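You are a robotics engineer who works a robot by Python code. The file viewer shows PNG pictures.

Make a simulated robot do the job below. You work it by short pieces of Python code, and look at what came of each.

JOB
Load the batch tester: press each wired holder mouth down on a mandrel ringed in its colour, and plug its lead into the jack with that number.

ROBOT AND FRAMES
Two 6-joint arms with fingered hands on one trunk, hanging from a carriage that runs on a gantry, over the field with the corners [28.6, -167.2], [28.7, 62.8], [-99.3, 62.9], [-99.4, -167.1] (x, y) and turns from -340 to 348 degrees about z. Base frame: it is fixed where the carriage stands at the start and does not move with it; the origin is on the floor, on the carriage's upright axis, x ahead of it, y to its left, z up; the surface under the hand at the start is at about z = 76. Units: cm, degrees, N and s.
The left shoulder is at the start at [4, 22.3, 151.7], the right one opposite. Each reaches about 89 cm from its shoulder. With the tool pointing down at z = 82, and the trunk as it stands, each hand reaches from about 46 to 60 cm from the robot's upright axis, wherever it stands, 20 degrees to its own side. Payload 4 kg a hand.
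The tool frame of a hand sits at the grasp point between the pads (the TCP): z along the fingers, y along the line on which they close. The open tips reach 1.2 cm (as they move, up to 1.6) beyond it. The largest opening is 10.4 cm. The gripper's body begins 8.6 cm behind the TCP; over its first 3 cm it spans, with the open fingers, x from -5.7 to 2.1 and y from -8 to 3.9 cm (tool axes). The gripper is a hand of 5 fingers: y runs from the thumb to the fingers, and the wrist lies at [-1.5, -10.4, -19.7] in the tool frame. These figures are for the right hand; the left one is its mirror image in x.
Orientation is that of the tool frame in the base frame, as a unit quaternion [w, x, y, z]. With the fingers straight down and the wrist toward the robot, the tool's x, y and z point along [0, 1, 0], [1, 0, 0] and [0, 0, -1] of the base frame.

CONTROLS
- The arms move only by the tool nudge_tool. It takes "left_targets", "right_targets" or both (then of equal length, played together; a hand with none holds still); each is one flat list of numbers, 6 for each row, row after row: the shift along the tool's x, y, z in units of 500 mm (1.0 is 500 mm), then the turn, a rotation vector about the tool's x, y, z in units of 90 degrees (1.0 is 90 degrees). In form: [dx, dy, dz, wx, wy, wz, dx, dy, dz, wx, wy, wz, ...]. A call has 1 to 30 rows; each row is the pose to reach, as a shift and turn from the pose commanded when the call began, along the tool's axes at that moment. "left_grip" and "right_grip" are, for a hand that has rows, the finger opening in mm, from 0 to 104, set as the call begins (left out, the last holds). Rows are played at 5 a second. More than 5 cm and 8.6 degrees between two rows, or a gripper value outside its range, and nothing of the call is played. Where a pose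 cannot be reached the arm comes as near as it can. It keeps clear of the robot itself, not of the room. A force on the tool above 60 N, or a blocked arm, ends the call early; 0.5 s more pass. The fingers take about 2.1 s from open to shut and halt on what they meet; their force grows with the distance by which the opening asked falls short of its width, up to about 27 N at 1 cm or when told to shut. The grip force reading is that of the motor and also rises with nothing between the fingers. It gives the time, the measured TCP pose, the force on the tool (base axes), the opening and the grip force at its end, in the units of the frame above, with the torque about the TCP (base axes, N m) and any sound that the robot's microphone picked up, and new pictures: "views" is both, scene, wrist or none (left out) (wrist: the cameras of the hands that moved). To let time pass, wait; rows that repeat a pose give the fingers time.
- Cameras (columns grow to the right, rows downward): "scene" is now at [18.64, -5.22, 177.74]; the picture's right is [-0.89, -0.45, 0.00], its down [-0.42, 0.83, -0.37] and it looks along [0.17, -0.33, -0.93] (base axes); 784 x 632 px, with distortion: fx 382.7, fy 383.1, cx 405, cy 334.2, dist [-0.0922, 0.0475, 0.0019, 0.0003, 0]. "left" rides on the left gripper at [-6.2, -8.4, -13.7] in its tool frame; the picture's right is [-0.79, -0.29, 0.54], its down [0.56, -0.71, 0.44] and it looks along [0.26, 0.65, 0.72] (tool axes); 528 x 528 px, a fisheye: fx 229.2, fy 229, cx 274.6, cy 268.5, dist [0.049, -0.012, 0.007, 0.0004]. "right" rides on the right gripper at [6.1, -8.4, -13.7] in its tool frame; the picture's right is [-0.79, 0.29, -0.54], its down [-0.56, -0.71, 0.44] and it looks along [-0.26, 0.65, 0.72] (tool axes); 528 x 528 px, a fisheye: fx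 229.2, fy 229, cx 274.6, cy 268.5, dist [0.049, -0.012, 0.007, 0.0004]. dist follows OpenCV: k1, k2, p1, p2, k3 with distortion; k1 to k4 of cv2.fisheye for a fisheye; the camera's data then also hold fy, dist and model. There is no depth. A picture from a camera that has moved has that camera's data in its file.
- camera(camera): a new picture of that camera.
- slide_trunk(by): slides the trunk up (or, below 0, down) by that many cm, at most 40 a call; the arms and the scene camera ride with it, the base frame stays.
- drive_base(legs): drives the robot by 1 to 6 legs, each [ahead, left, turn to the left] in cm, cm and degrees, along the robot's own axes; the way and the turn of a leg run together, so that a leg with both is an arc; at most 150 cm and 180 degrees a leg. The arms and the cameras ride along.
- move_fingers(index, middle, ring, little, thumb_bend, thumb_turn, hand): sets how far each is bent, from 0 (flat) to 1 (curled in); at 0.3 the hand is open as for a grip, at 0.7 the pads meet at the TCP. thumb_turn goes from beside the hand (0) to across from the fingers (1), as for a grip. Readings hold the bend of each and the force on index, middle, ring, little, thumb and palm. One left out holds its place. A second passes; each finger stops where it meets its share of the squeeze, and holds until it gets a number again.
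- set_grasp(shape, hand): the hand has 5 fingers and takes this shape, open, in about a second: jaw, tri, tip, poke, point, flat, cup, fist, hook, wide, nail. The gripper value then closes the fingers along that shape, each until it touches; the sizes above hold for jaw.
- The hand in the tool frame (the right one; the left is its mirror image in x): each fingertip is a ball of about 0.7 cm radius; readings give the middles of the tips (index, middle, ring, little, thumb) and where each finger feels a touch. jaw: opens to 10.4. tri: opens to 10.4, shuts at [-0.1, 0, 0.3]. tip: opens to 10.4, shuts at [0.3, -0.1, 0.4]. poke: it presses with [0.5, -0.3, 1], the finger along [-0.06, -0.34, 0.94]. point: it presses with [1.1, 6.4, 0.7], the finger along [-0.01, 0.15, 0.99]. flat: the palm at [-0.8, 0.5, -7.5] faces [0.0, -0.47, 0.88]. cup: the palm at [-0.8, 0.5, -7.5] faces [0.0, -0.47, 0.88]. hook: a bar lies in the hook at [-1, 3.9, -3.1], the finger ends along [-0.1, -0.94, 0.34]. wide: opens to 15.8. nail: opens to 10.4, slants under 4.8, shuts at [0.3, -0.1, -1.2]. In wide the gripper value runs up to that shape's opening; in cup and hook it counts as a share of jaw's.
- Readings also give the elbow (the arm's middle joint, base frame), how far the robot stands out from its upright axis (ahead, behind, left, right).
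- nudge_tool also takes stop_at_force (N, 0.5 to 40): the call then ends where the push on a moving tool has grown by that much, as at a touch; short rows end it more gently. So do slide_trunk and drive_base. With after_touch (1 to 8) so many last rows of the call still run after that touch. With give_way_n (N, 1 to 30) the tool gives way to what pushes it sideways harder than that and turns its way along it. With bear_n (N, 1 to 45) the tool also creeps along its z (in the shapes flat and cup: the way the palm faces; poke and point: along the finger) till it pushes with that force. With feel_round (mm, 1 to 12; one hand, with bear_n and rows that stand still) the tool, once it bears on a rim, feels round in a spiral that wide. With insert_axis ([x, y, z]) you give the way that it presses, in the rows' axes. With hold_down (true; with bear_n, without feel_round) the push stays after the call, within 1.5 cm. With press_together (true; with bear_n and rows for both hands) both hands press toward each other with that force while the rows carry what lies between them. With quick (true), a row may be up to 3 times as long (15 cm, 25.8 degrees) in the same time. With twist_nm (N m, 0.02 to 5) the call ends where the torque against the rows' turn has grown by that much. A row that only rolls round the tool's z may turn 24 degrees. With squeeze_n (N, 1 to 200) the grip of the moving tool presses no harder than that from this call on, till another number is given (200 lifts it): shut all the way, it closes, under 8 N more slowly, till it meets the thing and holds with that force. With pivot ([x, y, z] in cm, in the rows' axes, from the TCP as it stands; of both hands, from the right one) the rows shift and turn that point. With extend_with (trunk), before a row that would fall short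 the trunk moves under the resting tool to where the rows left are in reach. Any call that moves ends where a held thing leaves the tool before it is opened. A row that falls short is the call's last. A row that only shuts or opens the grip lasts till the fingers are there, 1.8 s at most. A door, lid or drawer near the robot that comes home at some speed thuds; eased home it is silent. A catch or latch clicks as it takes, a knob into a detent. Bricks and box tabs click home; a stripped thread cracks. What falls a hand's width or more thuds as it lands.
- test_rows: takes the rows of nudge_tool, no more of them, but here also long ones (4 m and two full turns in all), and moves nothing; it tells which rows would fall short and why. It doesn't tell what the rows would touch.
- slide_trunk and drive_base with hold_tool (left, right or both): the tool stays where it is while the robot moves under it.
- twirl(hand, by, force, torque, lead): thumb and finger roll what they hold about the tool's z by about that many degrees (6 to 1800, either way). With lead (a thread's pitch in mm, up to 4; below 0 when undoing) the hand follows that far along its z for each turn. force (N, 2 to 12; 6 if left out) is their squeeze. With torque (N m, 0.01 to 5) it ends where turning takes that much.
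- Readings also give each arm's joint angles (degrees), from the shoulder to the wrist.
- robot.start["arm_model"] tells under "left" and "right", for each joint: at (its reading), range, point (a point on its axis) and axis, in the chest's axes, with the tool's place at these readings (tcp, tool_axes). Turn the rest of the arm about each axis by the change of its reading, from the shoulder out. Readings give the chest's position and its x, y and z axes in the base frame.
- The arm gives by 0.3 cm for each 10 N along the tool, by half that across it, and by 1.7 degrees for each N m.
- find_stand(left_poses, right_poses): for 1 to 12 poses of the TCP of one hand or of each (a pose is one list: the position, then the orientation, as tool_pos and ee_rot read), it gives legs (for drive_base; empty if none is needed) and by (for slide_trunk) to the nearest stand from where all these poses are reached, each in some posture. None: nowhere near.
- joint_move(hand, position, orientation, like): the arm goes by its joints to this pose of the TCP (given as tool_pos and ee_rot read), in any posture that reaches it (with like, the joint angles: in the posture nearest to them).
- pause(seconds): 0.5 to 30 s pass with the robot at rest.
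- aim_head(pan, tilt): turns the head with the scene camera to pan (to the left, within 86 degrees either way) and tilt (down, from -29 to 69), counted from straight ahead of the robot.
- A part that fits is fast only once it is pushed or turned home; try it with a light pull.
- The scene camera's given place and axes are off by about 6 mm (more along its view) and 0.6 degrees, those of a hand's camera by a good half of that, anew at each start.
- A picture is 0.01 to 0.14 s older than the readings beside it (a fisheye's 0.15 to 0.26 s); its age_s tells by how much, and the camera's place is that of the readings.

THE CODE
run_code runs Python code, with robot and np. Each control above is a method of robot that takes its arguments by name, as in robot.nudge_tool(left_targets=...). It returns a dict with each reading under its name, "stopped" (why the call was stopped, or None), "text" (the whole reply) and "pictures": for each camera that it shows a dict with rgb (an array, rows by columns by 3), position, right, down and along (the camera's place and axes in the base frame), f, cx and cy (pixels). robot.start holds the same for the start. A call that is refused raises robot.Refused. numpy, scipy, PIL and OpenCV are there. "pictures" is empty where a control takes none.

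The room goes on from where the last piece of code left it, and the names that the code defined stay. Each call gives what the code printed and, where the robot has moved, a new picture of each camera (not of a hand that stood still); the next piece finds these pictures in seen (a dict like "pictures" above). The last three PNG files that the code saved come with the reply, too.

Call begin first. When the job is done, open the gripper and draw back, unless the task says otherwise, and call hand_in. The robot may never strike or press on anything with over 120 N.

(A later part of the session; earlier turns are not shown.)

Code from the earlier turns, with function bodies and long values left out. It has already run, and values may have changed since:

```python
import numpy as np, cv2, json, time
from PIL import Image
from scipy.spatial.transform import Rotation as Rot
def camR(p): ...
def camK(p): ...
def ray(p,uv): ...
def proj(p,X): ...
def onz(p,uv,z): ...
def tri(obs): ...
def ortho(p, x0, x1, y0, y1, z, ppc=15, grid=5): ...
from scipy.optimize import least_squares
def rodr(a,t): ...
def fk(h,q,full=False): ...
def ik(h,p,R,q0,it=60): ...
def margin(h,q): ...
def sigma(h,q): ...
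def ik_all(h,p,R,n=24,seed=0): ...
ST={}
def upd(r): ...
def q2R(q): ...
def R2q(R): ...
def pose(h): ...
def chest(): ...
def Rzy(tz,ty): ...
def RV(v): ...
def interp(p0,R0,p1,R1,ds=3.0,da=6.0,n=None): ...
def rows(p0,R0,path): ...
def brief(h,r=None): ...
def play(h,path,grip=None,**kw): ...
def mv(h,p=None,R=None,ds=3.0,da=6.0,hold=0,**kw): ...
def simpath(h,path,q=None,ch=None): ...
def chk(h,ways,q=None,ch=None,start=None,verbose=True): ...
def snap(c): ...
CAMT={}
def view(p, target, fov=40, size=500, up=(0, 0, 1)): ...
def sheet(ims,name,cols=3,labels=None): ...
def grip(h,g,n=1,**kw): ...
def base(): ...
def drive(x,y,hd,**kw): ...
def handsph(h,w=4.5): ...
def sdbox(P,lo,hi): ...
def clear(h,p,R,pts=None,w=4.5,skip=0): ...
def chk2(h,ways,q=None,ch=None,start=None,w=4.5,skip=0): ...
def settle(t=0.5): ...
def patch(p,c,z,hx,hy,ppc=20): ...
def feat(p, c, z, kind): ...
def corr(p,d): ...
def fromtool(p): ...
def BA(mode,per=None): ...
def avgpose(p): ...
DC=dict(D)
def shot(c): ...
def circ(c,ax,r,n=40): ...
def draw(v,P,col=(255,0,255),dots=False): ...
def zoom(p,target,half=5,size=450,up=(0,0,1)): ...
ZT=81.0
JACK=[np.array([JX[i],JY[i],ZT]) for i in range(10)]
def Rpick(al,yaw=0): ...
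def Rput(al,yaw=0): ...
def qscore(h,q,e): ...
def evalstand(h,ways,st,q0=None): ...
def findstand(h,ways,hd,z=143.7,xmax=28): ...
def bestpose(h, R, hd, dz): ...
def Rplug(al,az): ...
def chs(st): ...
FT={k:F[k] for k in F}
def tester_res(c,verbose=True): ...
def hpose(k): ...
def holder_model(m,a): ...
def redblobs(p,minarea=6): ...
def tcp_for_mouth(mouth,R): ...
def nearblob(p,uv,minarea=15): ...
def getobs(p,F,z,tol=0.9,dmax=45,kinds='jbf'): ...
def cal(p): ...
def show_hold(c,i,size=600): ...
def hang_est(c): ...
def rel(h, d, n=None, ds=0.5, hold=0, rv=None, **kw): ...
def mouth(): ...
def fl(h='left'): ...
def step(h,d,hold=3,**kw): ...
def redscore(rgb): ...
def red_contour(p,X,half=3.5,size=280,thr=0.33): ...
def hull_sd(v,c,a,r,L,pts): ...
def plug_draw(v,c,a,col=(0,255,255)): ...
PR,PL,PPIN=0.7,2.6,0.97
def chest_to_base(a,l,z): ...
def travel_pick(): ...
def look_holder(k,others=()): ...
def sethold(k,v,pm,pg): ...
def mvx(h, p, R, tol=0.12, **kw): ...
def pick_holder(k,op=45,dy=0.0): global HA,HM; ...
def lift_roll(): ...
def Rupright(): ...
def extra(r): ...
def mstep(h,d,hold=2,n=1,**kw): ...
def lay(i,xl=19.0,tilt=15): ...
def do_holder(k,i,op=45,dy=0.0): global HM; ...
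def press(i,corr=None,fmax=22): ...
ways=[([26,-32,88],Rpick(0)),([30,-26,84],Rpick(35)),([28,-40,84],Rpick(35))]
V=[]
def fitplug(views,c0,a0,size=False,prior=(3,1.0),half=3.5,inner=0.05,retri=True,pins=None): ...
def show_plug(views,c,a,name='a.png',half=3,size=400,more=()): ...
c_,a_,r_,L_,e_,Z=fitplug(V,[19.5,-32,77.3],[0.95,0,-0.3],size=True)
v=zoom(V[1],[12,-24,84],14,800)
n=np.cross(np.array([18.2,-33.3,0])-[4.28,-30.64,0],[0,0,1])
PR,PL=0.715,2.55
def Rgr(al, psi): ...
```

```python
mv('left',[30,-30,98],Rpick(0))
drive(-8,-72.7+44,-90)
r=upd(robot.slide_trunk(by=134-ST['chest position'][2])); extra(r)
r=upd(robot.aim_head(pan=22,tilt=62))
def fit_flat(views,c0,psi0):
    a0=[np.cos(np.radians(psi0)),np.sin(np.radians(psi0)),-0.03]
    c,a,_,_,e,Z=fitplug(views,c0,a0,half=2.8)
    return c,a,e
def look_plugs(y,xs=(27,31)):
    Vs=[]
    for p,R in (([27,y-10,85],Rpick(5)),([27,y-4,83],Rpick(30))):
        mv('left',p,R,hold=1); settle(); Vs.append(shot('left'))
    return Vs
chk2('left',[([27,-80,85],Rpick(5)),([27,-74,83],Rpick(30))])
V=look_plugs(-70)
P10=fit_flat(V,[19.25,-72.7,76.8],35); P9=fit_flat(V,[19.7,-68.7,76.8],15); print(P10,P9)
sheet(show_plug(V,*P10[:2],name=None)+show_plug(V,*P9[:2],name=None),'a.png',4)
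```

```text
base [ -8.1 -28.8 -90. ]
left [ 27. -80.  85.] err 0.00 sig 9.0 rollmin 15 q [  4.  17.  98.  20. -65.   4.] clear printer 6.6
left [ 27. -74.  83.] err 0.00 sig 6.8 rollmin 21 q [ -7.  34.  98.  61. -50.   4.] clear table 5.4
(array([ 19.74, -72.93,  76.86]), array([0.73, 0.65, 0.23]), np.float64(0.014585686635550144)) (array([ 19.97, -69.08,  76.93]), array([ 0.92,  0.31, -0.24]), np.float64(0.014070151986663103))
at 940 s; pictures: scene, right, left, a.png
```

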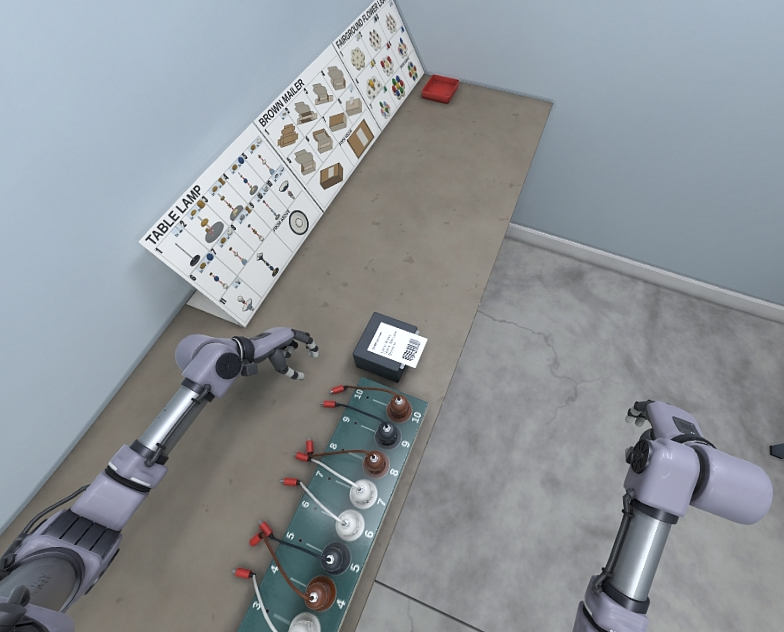

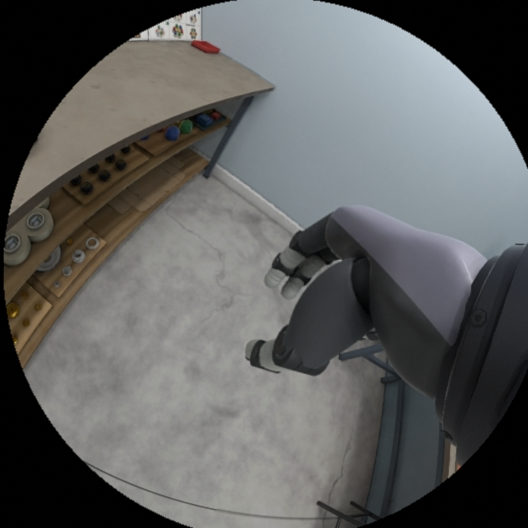

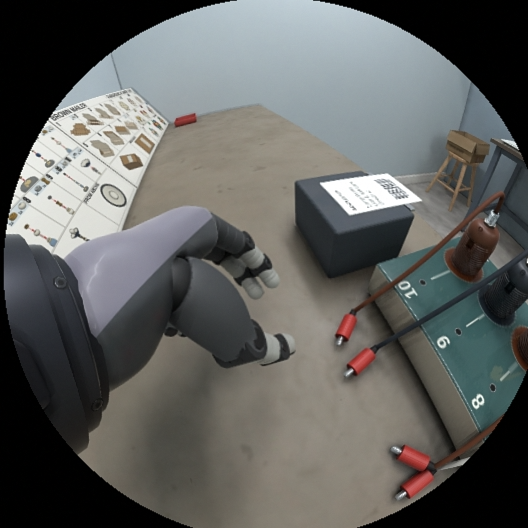

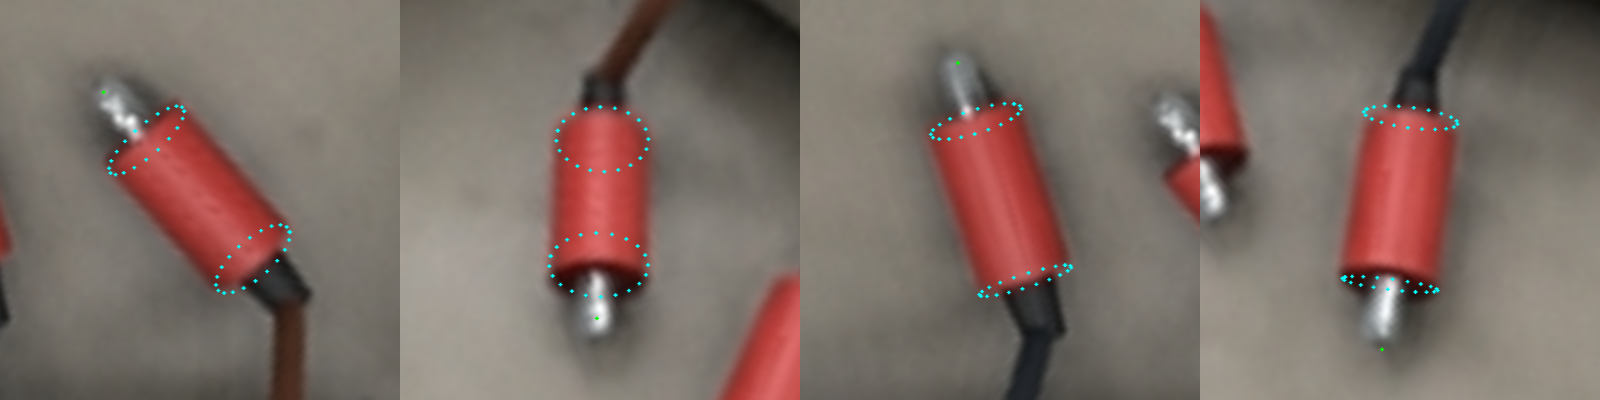

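```python
GP=np.array([0.17,0,0.37])
def adir(psi): return np.array([np.cos(np.radians(psi)),np.sin(np.radians(psi)),0])
def fit_flat(views,c0,psi0,zc=76.8):
    c=np.array([c0[0],c0[1],zc]); 
    for rep in range(2):
        Z=[red_contour(p,c,2.8) for p in views]; Z=[z for z in Z if z[1] is not None]
        if rep==0: c=np.mean([onz(v,np.argwhere(v['mask']).mean(0)[::-1],zc)[0] for v,_ in Z],0)
    def res(x): 
        cc=np.array([x[0],x[1],zc]); return np.concatenate([hull_sd(v,cc,adir(x[2]*30),PR,PL,pts) for v,pts in Z])
    x=np.array([c[0],c[1],psi0/30])
    for it in range(20):
        d=res(x); J=np.stack([(res(x+0.01*np.eye(3)[k])-d)/0.01 for k in range(3)],1); sc=0.3 if it<8 else 0.1
        W=np.where(d<0,1/(1+(d/sc)**2),1/np.sqrt(1+(d/sc)**2)); x-=np.clip(np.linalg.solve(J.T@(W[:,None]*J)+1e-3*np.eye(3),J.T@(W*d)),-0.3,0.3)
    return np.array([x[0],x[1],zc]),x[2]*30,np.median(np.abs(d))
P10=fit_flat(V,[19.7,-72.9],40); print(P10)
ZTAB=76.05
def plug_pose(c,psi,al,s=-0.15,lift=0.0):
    R=Rgr(al,psi); G=np.array([c[0],c[1],ZTAB+0.72+0.82*abs(np.sin(np.radians(al)))+lift])+s*adir(psi)
    return G-R@GP,R
def down_to_table(p,R,op):
    mv('left',p+[0,0,7],R,grip=op); mvx('left',p+[0,0,2.2],R,ds=1.5)
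    r=mv('left',p+[0,0,0.45],R,ds=0.35,hold=1,stop_at_force=3)
    if r['stopped']: brief('left'); return False
    for k in range(7):
        Fm,r=mstep('left',[0,0,-0.15])
        if Fm[2]>1.0: break
    z=pose('left')[0][2]-p[2]; print('table touch dz %.2f'%z,Fm,r.get('left_touch'))
    mstep('left',[0,0,0.06+0.035*Fm[2]],hold=1)
    return Fm[2]>1.0 and abs(z)<0.35
p,R=plug_pose(P10[0],P10[1],-15,0)
chk2('left',[(p+[0,0,7],R),(p,R)],w=2.6,skip=3)
ok=down_to_table(p,R,26); print(ok)
c=shot('left'); v=zoom(c,P10[0],4,600); plug_draw(v,P10[0],adir(P10[1])); Image.fromarray(v['rgb']).save('a.png')
```

```text
(array([ 19.75, -72.93,  76.8 ]), np.float64(41.47915841184384), np.float64(0.017533619286195325))
left [ 19.7  -72.97  84.38] err 0.01 sig 7.3 rollmin -5 q [-10.  -5. 109. -20. -62.  47.] clear printer 3.5
left [ 19.7  -72.97  77.38] err 0.00 sig 7.8 rollmin -5 q [-10.  -4.  95. -22. -49.  54.] clear table 1.2
table touch dz -0.01 [-0.33  0.22  3.77] [None, [1.39, 1.71, 1.05], None, None, None]
True
at 949 s; pictures: scene, left, a.png
```

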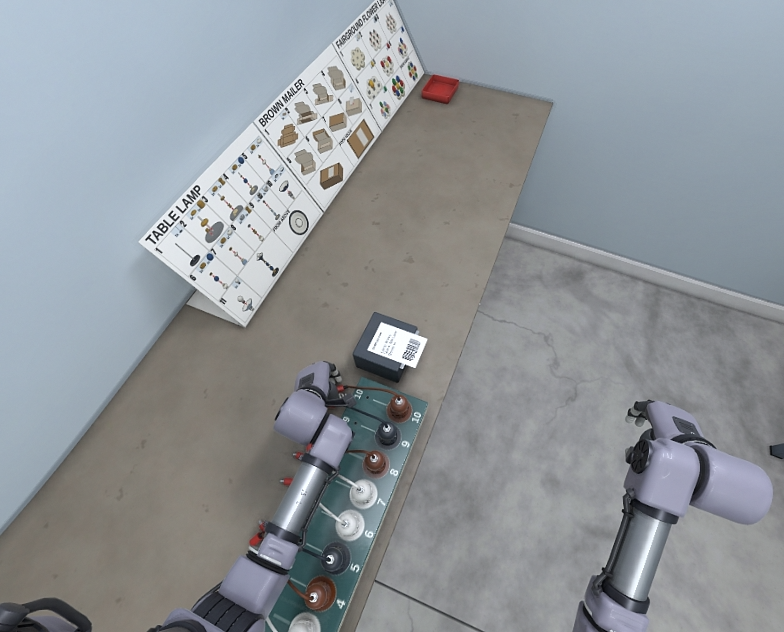

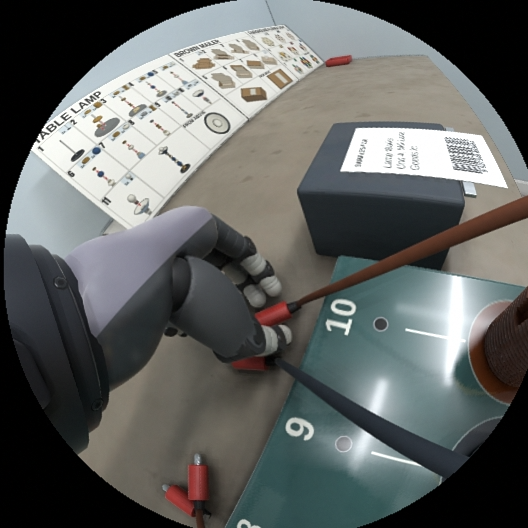

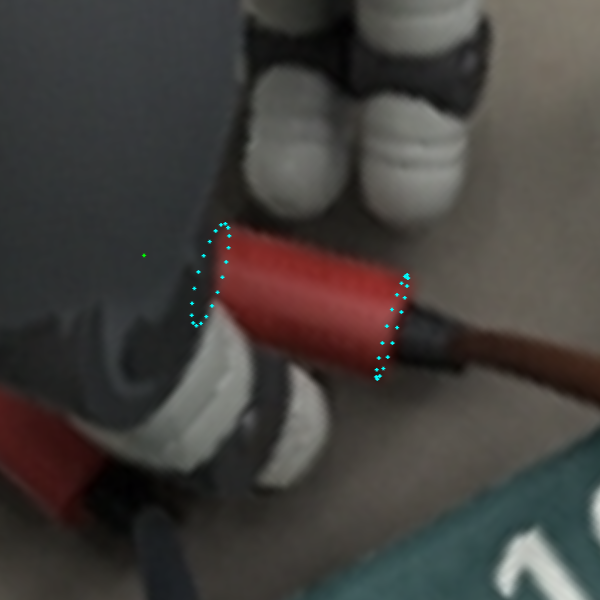

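```python
def close_plug(sq=200,w=0):
    r=grip('left',w,6,squeeze_n=sq); T=r.get('left_touch')
    print('closed w',ST['left_gripper_width'],'touch',T,'ff',ST['left_finger forces'],'F',r.get('left_mean force'),'tips',[ST['left_fingertips'][i] for i in(0,1,4)])
    return T is not None and T[4] is not None and (T[0] is not None or T[1] is not None)
ok=close_plug(10)
c1=shot('left')
tp,tR=pose('left'); PC=tR.T@(P10[0]-tp); PA=tR.T@adir(P10[1]); print(PC,PA)
def show_held(c,half=3.5,size=500):
    tp,tR=c['tool']; v=zoom(c,tp+tR@PC,half,size,up=-tR[:,2]); plug_draw(v,tp+tR@PC,tR@PA); return v
if ok:
    rel('left',[0,0,0.5],hold=1)
    p,R=plug_pose([20.15,-73.1],-12,-15,0)
    mv('left',p+[0,0,0.5],R,ds=0.4,da=4,hold=1); c2=shot('left')
    mv('left',p+[0,0,0.1],R,ds=0.2,hold=2,stop_at_force=3); brief('left')
    grip('left',26,4); c3=shot('left')
    sheet([show_held(c1),show_held(c2),show_held(c3)],'a.png',3)
```

```text
closed w 0.81 touch [[-0.64, 0.7, 0.66], [1.05, 0.52, 0.61], None, None, [0.09, -0.83, 0.51]] ff [4.0, 6.0, 0.0, 0.0, 8.9, 0.0] F [0.27, -0.24, 2.38] tips [[-0.59, 1.16, 0.38], [0.97, 1.16, 0.4], [0.0, -1.32, 0.34]]
[ 0.26 -0.05  0.7 ] [ 0.97  0.   -0.25]
left t 955.8 stop None p [ 20.17 -73.1   77.64] tz [-0.25  0.05 -0.97] ty [-0.2  -0.98  0.  ] F [-0.1, -0.3, 1.6] T [0.01, 0.01, 0.01] w 0.78 gf 10.0 ff [3.9, 4.6, 0.1, 0.0, 9.1, 0.0] q [-5.5, 15.2, 0.0, 97.2, 36.6, -57.4, -11.0]
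at 958 s; pictures: scene, left, a.png
```

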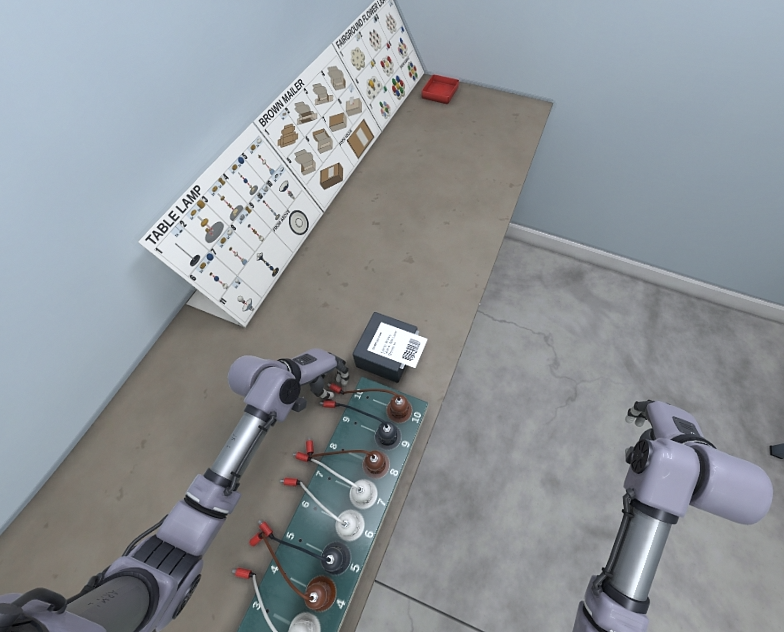

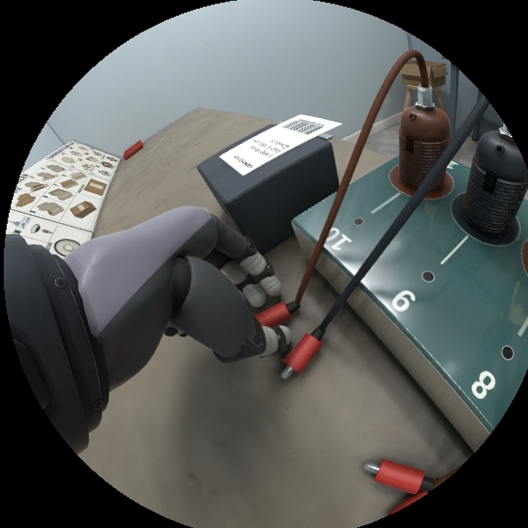

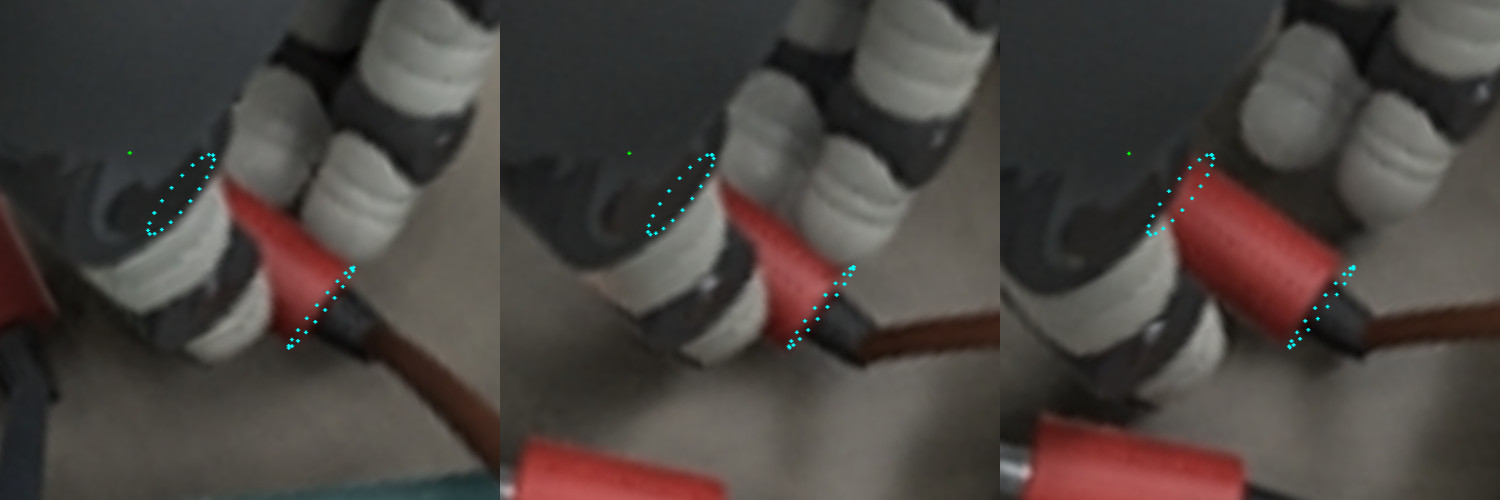

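```python
ALP=13
def regrip(c0,psi0,op=26,s=-0.15,first=None):
    global PC,PA
    p,R=plug_pose(c0,psi0,ALP,s)
    mv('left',p+[0,0,0.9],R,ds=0.5,da=3,hold=2,stop_at_force=4); 
    if ST['stopped']: return False
    settle(); c=shot('left'); cc,psi,e=fit_flat([c],c0,psi0); tp,tR=c['tool']
    print('fit',cc,psi,e)
    # use the plug's place relative to this very picture, and move relatively
    p,R=plug_pose(cc,psi,ALP,s); cT=cal_tool(c); d=p-cT[0]; rv=np.degrees(Rot.from_matrix(R@cT[1].T).as_rotvec())
    r=rel('left',d+[0,0,0.4],rv=rv,ds=0.3,hold=2,stop_at_force=3)
    if r['stopped']: return False
    for k in range(7):
        Fm,r=mstep('left',[0,0,-0.13])
        if Fm[2]>1.0: break
    z=pose('left')[0][2]-p[2]; print('table touch dz %.2f'%z,Fm,r.get('left_touch'))
    if not(Fm[2]>1.0 and abs(z)<0.35): return False
    mstep('left',[0,0,0.02+0.035*Fm[2]],hold=1)
    global CG0
    CG0=shot('left')
    PC=R.T@(cc-p); PA=R.T@adir(psi)
    return True
def cal_tool(c):
    # tool pose consistent with the calibrated camera pose of this picture
    h=c['cam']; d=DC[h]; Rm=CAMT[h][1]@RV(d[3:6]); tm=CAMT[h][0]+CAMT[h][1]@d[:3]
    R=camR(c)@Rm.T; return c['position']-R@tm,R
def show_held(c,half=3.0,size=500):
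    tp,tR=cal_tool(c); v=zoom(c,tp+tR@PC,half,size,up=tR[:,1]); plug_draw(v,tp+tR@PC,tR@PA); return v
cc,psi,e=fit_flat([c3],[20.15,-73.1],-12); print(cc,psi,e)
rel('left',[0,0,0.7],hold=1)
p,R=plug_pose(cc,psi,ALP); chk2('left',[(p,R)],w=2.6,skip=3)
ok=regrip(cc,psi); print(ok,PC,PA)
if ok: Image.fromarray(show_held(CG0)['rgb']).save('a.png')
```

```text
[ 20.25 -73.    76.8 ] -7.151169197598669 0.022965436299100854
left [ 19.85 -72.95  77.28] err 0.00 sig 8.5 rollmin -4 q [ -8.  -4.  97. -11. -51.  -9.] clear table 1.2
fit [ 20.03 -72.93  76.8 ] -19.575597825306474 0.11641263432990243
table touch dz 0.14 [0.67 0.16 1.91] [[-1.07, 1.9, 1.2], None, None, None, None]
True [0.28 0.   0.55] [ 0.97 -0.    0.22]
at 966 s; pictures: scene, left, a.png
```

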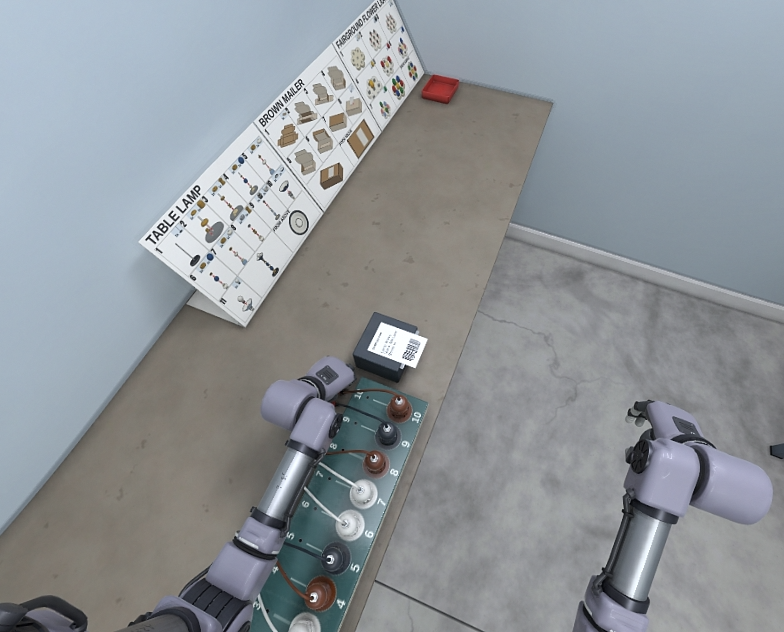

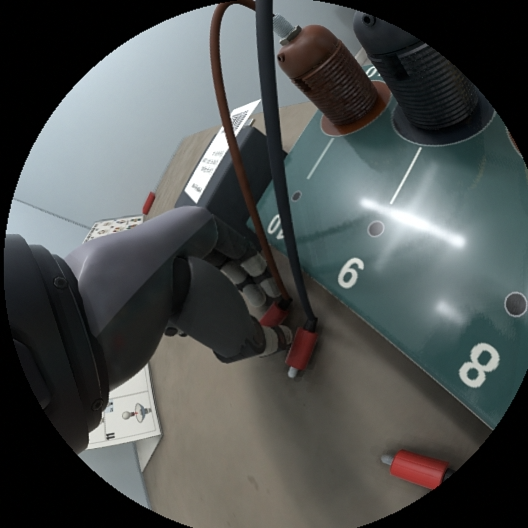

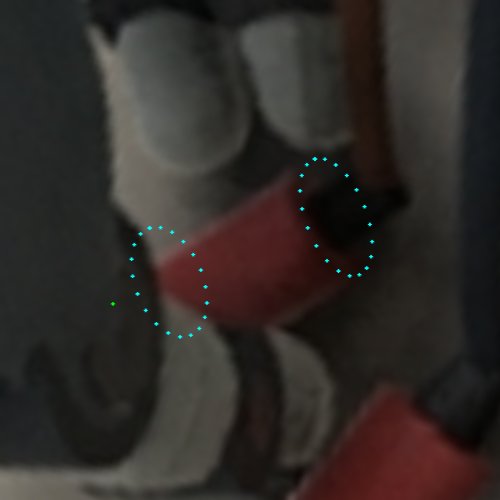

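```python
def regrip(cc,psi,op=26,s=-0.15,approach=False):
    global PC,PA,CG0
    p,R=plug_pose(cc,psi,ALP,s)
    if approach:
        mv('left',p+[3,0,7],Rgr(0,psi),grip=op); 
        r=mv('left',p+[0.5,0,2.2],Rgr(ALP/2,psi),ds=1.0,da=3,stop_at_force=4)
        if r['stopped']: return False
    r=mv('left',p+[0,0,0.8],R,ds=0.5,da=3,hold=2,stop_at_force=4)
    if r['stopped']: return False
    settle(0.5); cT=cal_tool(shot('left')); d=p-cT[0]; rv=np.degrees(Rot.from_matrix(R@cT[1].T).as_rotvec())
    r=rel('left',d+[0,0,0.4],rv=rv,ds=0.3,hold=2,stop_at_force=3)
    if r['stopped']: return False
    for k in range(7):
        Fm,r=mstep('left',[0,0,-0.13])
        if Fm[2]>1.0: break
    z=pose('left')[0][2]-p[2]; print('table touch dz %.2f'%z,Fm,r.get('left_touch'))
    if not(Fm[2]>1.0 and abs(z)<0.4): return False
    mstep('left',[0,0,0.02+0.035*Fm[2]],hold=1)
    CG0=shot('left'); PC=R.T@(cc-p-[0,0,0.1]); PA=R.T@adir(psi)
    return True
rel('left',[0,0,0.6],hold=1)
ok=regrip(cc,psi); print(ok,PC,PA)
if ok: Image.fromarray(show_held(CG0)['rgb']).save('a.png')
```

```text
table touch dz 0.20 [-0.47  0.26  1.89] [[-1.08, 2.04, 1.17], None, None, None, None]
True [0.26 0.   0.65] [0.97 0.   0.22]
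at 973 s; pictures: scene, left, a.png
```

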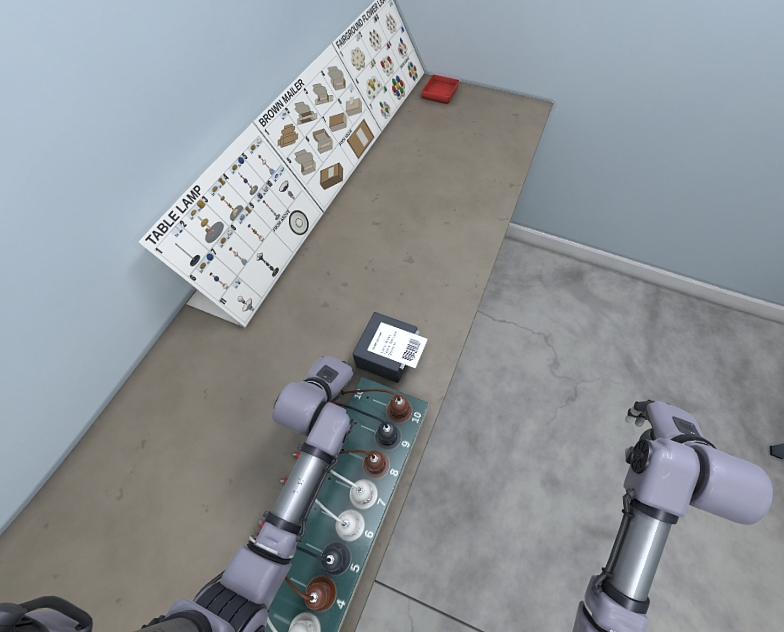

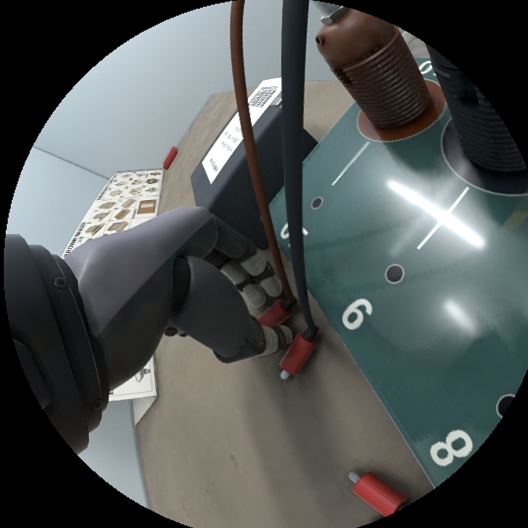

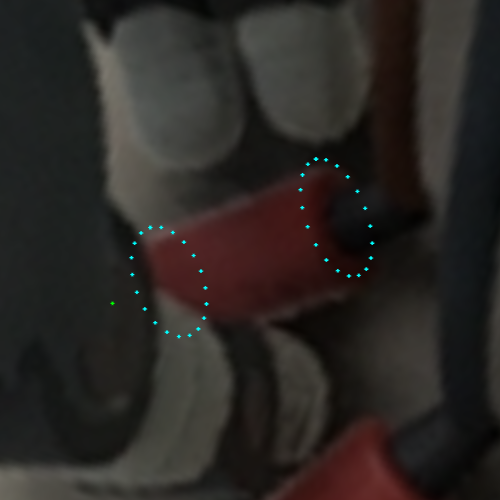

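```python
ok=close_plug(20); cA=shot('left')
r=rel('left',[0,0,2.5],ds=0.4,hold=2); print(r.get('left_touch'),ST['left_finger forces']); settle(); cB=shot('left')
def Rins(az=0):
    # tool orientation that points the held plug straight down
    R=Rplug(ALP,az); a=R@PA; ax=np.cross(a,[0,0,-1]); s_=np.linalg.norm(ax)
    return Rot.from_rotvec(ax/max(s_,1e-9)*np.arcsin(s_)).as_matrix()@R
def tip_t(): return PC+PA*(PL/2+PPIN)
def tip(): p,R=pose('left'); return p+R@tip_t()
def tcp_for_tip(X,R): return np.array(X,float)-R@tip_t()
def turn_up(i,z=84.5):
    y=JACK[i][1]; p0,R0=pose('left'); R1=Rins()
    ways=[([p0[0]+0.5,(p0[1]+y)/2,82],Rgr(-15,-5)),([18.5,y,86],Rgr(-50,0)),(tcp_for_tip([14.5,y,z+1],R1),R1),(tcp_for_tip([JACK[i][0],y,z],R1),R1)]
    path=[]
    for p,R in ways: p=np.array(p,float); path+=interp(p0,R0,p,R,0.8,4); p0,R0=p,R
    return play('left',path+[path[-1]],stop_at_force=6)
if ok:
    r=turn_up(9); brief('left'); print(r.get('left_touch')); settle(); cC=shot('left')
    sheet([show_held(cA),show_held(cB),show_held(cC)],'a.png',3)
```

```text
closed w 0.67 touch [[-0.56, 0.57, 0.44], [1.06, 0.62, 0.69], None, None, [0.13, -0.64, 0.39]] ff [10.0, 6.6, 0.1, 0.1, 18.5, 0.0] F [-0.43, -0.1, 1.38] tips [[-0.66, 0.95, 0.41], [1.01, 0.94, 0.23], [0.12, -1.21, 0.28]]
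[[-0.59, 0.65, 0.5], [0.84, 0.55, 0.95], None, None, [0.02, -0.68, 0.47]] [10.0, 6.5, 0.0, 0.0, 16.8, 0.0]
left t 983.8 stop None p [ 12.54 -72.58  87.15] tz [-0.98 -0.   -0.22] ty [ 0.   -1.    0.01] F [0.1, 0.0, 0.0] T [-0.03, -0.01, -0.03] w 0.42 gf 13.7 ff [9.2, 2.2, 0.1, 0.0, 10.8, 0.1] q [-6.1, 26.6, 0.0, 87.9, 110.3, -52.4, -10.6]
[[-0.63, 0.55, 0.5], [0.82, 0.51, 0.88], None, None, [0.04, -0.65, 0.48]]
at 984 s; pictures: scene, left, a.png
```

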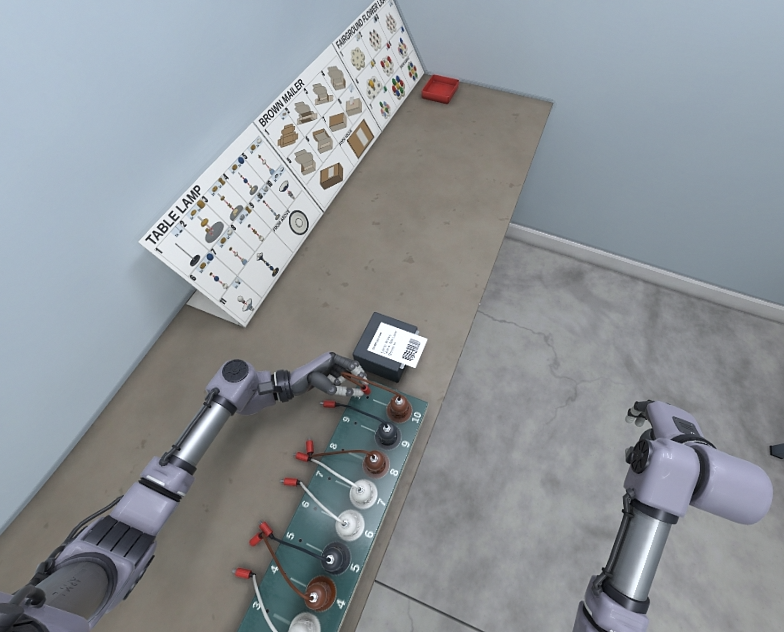

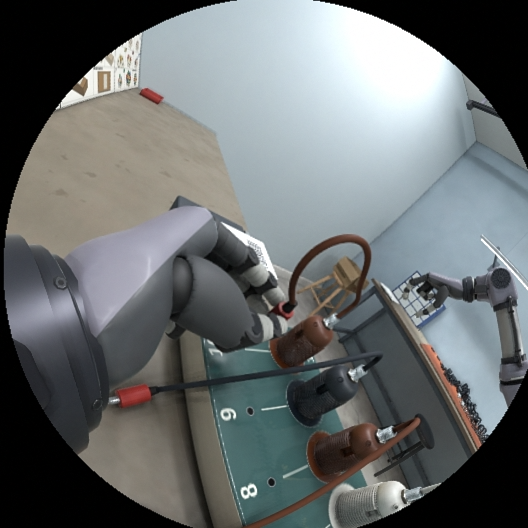

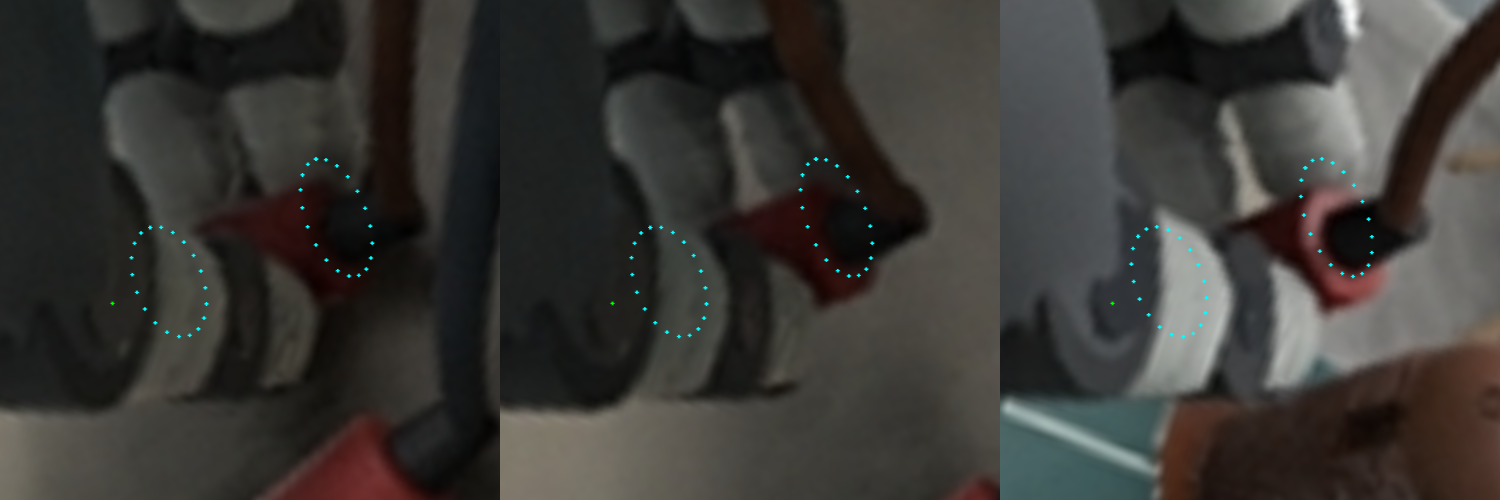

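```python
Robs=Rput(35)
chk2('right',[(chest_to_base(46,-12,90),Robs)])
r=mv('right',chest_to_base(46,-12,90),Robs,ds=4,da=8,hold=1); print(ST['time_s'],ST['left_finger forces'],r.get('left_touch'))
p_before=pose('left')[0]
r=upd(robot.drive_base(legs=[[0,13,0]],hold_tool='left')); extra(r); print(base(),pose('left')[0]-p_before)
settle(); brief('left'); brief('right'); print(ST.get('left_touch'))
cr=shot('right'); cl=shot('left'); sc=shot('scene')
tp,tR=cal_tool(cl); ims=[]
for c in(cr,sc):
    v=zoom(c,tp+[0,0,-1.5],5,600); plug_draw(v,tp+tR@PC,tR@PA); draw(v,JACK[9],(255,255,0)); ims.append(v)
sheet(ims+[show_held(cl,3,600)],'a.png',3)
```

```text
right [-20.17 -75.02  90.  ] err 0.00 sig 8.1 rollmin 5 q [ -6.   5. 110.  52. -61.  15.] clear tester 20.2
986.3 [9.4, 1.8, 0.1, 0.1, 10.7, 0.1] [[-0.58, 0.52, 0.46], [0.85, 0.49, 0.89], None, None, [-0.09, -0.84, 0.55]]
(np.float64(4.66), np.float64(-29.02), np.float64(-89.98854084425018)) [-0.19 -0.14  0.03]
left t 990.1 stop None p [ 12.4  -72.72  87.17] tz [-0.98 -0.   -0.22] ty [ 0.   -1.    0.01] F [-0.3, -0.3, 0.3] T [0.02, -0.03, -0.04] w 0.51 gf 14.3 ff [9.0, 2.1, 0.0, 0.0, 10.4, 0.1] q [-7.8, 6.3, 0.0, 96.7, 84.5, -51.8, -1.7]
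right t 990.1 stop None p [ -7.31 -75.11  89.95] tz [ 0.82 -0.   -0.57] ty [-0. -1.  0.] F [-0.4, -0.7, -0.5] T [0.03, -0.01, -0.01] w 4.56 gf 0.0 ff [0.0, 0.1, 0.0, 0.0, 0.0, 0.0] q [-5.8, 5.3, 0.0, 110.4, 52.2, -60.6, 14.8]
[[-0.57, 0.56, 0.51], [0.82, 0.54, 0.83], None, None, [-0.11, -0.74, 0.48]]
at 990 s; pictures: scene, right, a.png
```

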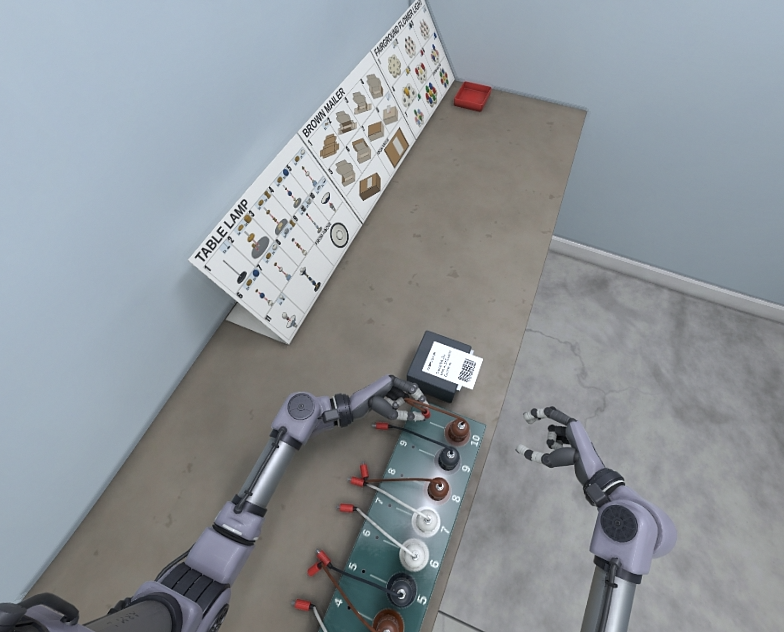

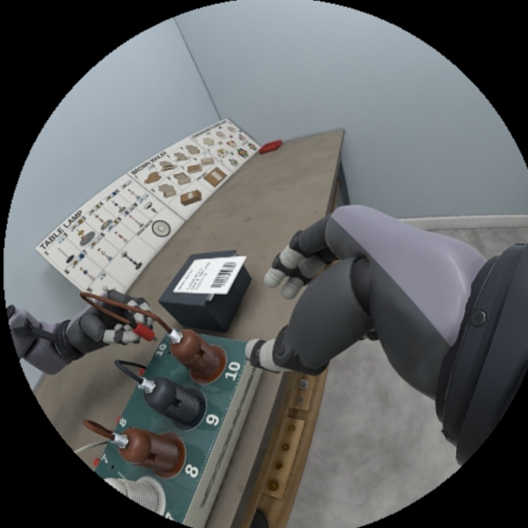

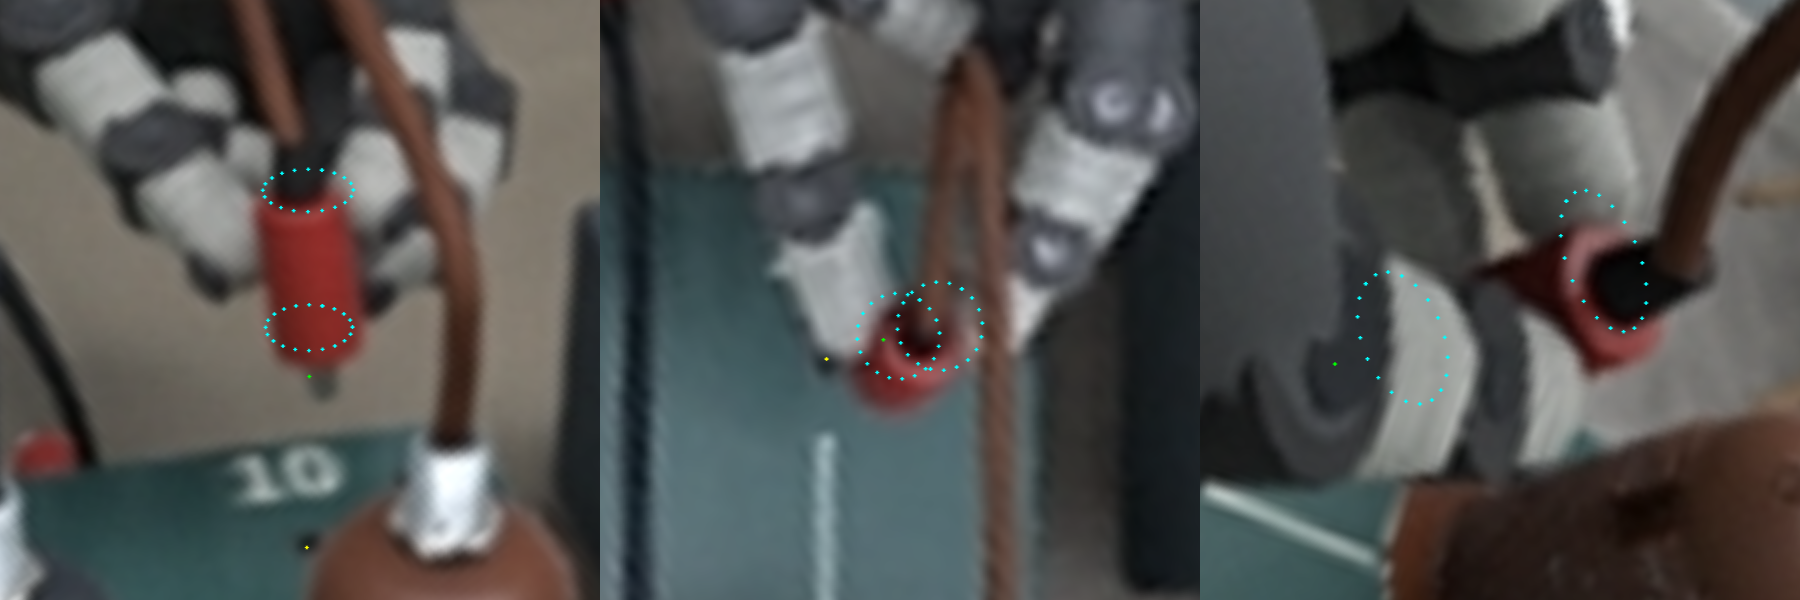

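```python
def fit3(views,c0,a0,pins=(),sh=None,thr=0.33,half=3.0):
    c0=np.array(c0,float);a0=np.array(a0,float);a0/=np.linalg.norm(a0)
    Z=[red_contour(p,c0,half,thr=thr) for p in views]; keep=[j for j,z in enumerate(Z) if z[1] is not None]
    u=np.cross(a0,[0.3,0.5,0.8]);u/=np.linalg.norm(u);w=np.cross(a0,u); nv=len(Z)
    sh=sh or [0.06]*nv
    def un(x): a=a0+x[3]*u+x[4]*w; return c0+x[:3],a/np.linalg.norm(a)
    def off(x,j): v=Z[j][0]; return x[5+2*j]*v['right']+x[6+2*j]*v['down']
    def res(x):
        c,a=un(x); r=[hull_sd(Z[j][0],c+off(x,j),a,PR,PL,Z[j][1]) for j in keep]
        pr=[]
        for j,d in pins:
            X=c+off(x,j)+a*(PL/2+PPIN)-views[j]['position']; pr+=list(X-d*(X@d))
        return np.concatenate(r),np.array(pr)
    x=np.zeros(5+2*nv); sp=np.r_[[0.6]*3,[0.35]*2,np.repeat(sh,2)]
    for it in range(30):
        d,pr=res(x); dd=[res(x+0.01*np.eye(len(x))[k]) for k in range(len(x))]
        J=np.stack([(e[0]-d)/0.01 for e in dd],1); sc=0.15 if it<8 else 0.05
        W=np.where(d<0,1/(1+(d/sc)**2)**1.5,1/np.sqrt(1+(d/0.1)**2))/0.15**2
        H=J.T@(W[:,None]*J)+np.diag(1/sp**2); g=J.T@(W*d)+x/sp**2
        if len(pr): Jp=np.stack([(e[1]-pr)/0.01 for e in dd],1); H+=Jp.T@Jp/0.04**2; g+=Jp.T@pr/0.04**2
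        dx=-np.linalg.solve(H,g); x+=np.clip(dx,-0.2,0.2)
        if it>12 and np.abs(dx).max()<1e-3: break
    c,a=un(x); sd=np.sqrt(np.diag(np.linalg.inv(H)))
    return c,a,x[5:].reshape(-1,2),sd[:5],[off(x,j) for j in range(nv)]
pin_r=ray(ims[0],(320,398))[0]
c_,a_,sh_,sd_,offs=fit3([cr,sc,cl],tp+tR@PC,tR@PA,pins=[(0,pin_r)],sh=[0.08,0.15,0.04]); print(c_,a_,sh_,sd_)
print('tool',tR.T@(c_-tp),tR.T@a_)
oo=[]
for c,o in zip((cr,sc,cl),offs):
    v=zoom(c,c_,3,500,up=(0,0,1)); plug_draw(v,c_+o,a_); oo.append(v)
sheet(oo,'a.png',3)
```

```text
[ 11.53 -72.7   86.56] [-0.04 -0.07 -1.  ] [[ 0.01 -0.  ]
 [ 0.01  0.01]
 [ 0.    0.  ]] [0.07 0.06 0.07 0.03 0.02]
tool [ 0.35 -0.03  1.04] [0.96 0.06 0.26]
at 990 s; pictures: a.png
```

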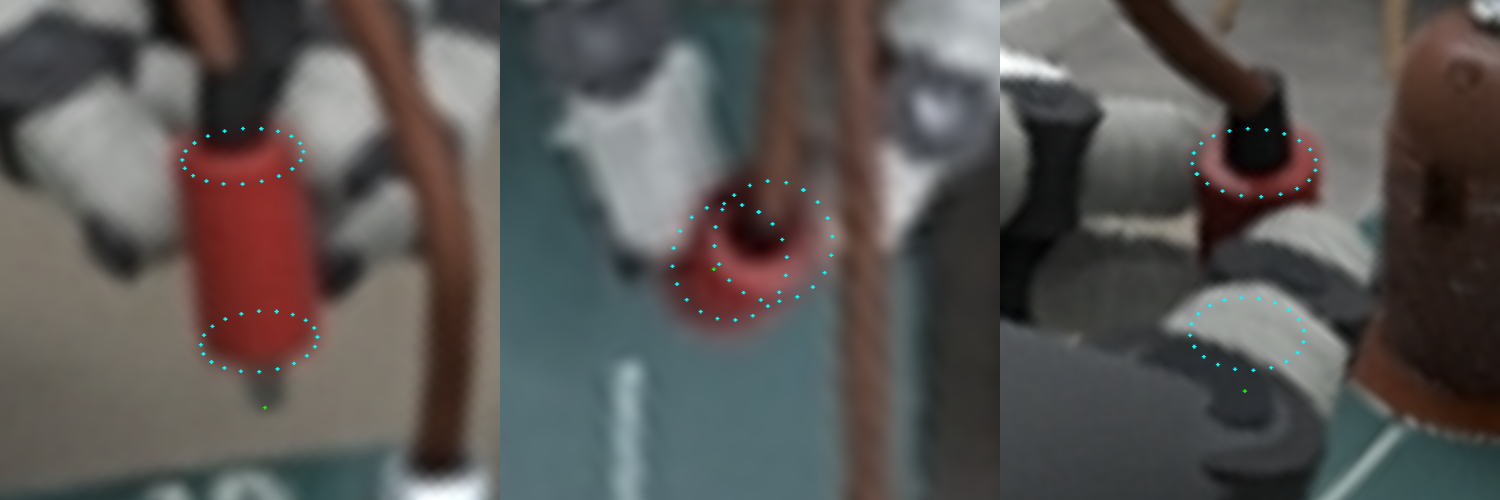

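```python
PC=tR.T@(c_-tp); PA=tR.T@(a_+[-0.03,0,0]); PA/=np.linalg.norm(PA)
Robs=Rput(55)
def obs_pos(i): return np.array([-4,JACK[i][1]-0.7,84.0])
chk2('right',[(obs_pos(9),Robs)])
mv('right',obs_pos(9),Robs,ds=2,hold=1); brief('right')
R1=Rins(); print(R1[:,2],R1[:,1])
r=mv('left',tcp_for_tip(JACK[9]+[0,0,0.7],R1),R1,ds=0.4,da=2,hold=2,stop_at_force=4); settle(); print(tip(),r.get('left_touch'),ST['left_finger forces'])
def relock(c,verbose=True):
    # correct a picture's pose with the tester's own marks
    o=getobs(c,FT,ZT,0.5,130 if c['cam']=='scene' else 45)
    if len(o)<2: return c
    sp=np.array([0.06]*3+[0.06]*3) if c['cam']!='scene' else np.array([0.2]*3+[0.15]*3)
    def res(d): return np.r_[(proj(corr(c,d),[np.r_[FT[k][:2],ZT] for k in o])-np.array(list(o.values()))).ravel()/0.3,d/sp]
    s=least_squares(res,np.zeros(6),loss='soft_l1',diff_step=None); 
    if verbose: print('relock',c['cam'],len(o),s.x)
    return corr(c,s.x)
def look_pin(i,name='a.png'):
    global cr,sc,cl,VZ
    cr=relock(shot('right')); sc=relock(shot('scene')); cl=shot('left'); tp,tR=cal_tool(cl); VZ=[]
    for c in(cr,sc):
        v=zoom(c,JACK[i]+[0,0,1.2],3,600); plug_draw(v,tp+tR@PC,tR@PA); draw(v,circ(JACK[i],[0,0,1],0.32,12),(255,255,0),True); VZ.append(v)
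    sheet(VZ+[show_held(cl,3,600)],name,3)
look_pin(9)
```

```text
right [ -4.   -73.37  84.  ] err 0.00 sig 8.4 rollmin -13 q [ -7. -13. 108.  21. -64.   3.] clear tester 3.2
   > right hand out of reach, approached as far as the arm can row 4 (row 4: the arm would meet the robot's body; short by 0.7 cm and 2.0 degrees)
right t 991.4 stop None p [ -4.27 -73.4   84.4 ] tz [ 0.6  0.  -0.8] ty [-0. -1. -0.] F [-0.4, -0.4, 0.0] T [-0.04, 0.0, 0.0] w 4.56 gf 0.0 ff [0.1, 0.1, 0.1, 0.0, 0.0, 0.0] q [-7.4, -11.5, 0.0, 108.3, 23.5, -63.7, 4.0]
[-0.96  0.02 -0.29] [ 0.   -1.   -0.06]
[ 11.83 -72.6   81.59] [[-0.58, 0.55, 0.51], [0.91, 0.44, 0.82], None, None, [-0.02, -0.81, 0.46]] [9.0, 2.1, 0.0, 0.0, 10.4, 0.1]
relock right 3 [-0.04  0.04 -0.05 -0.02 -0.    0.02]
relock scene 11 [-0.    0.01  0.04  0.01  0.    0.01]
at 994 s; pictures: scene, right, left, a.png
```

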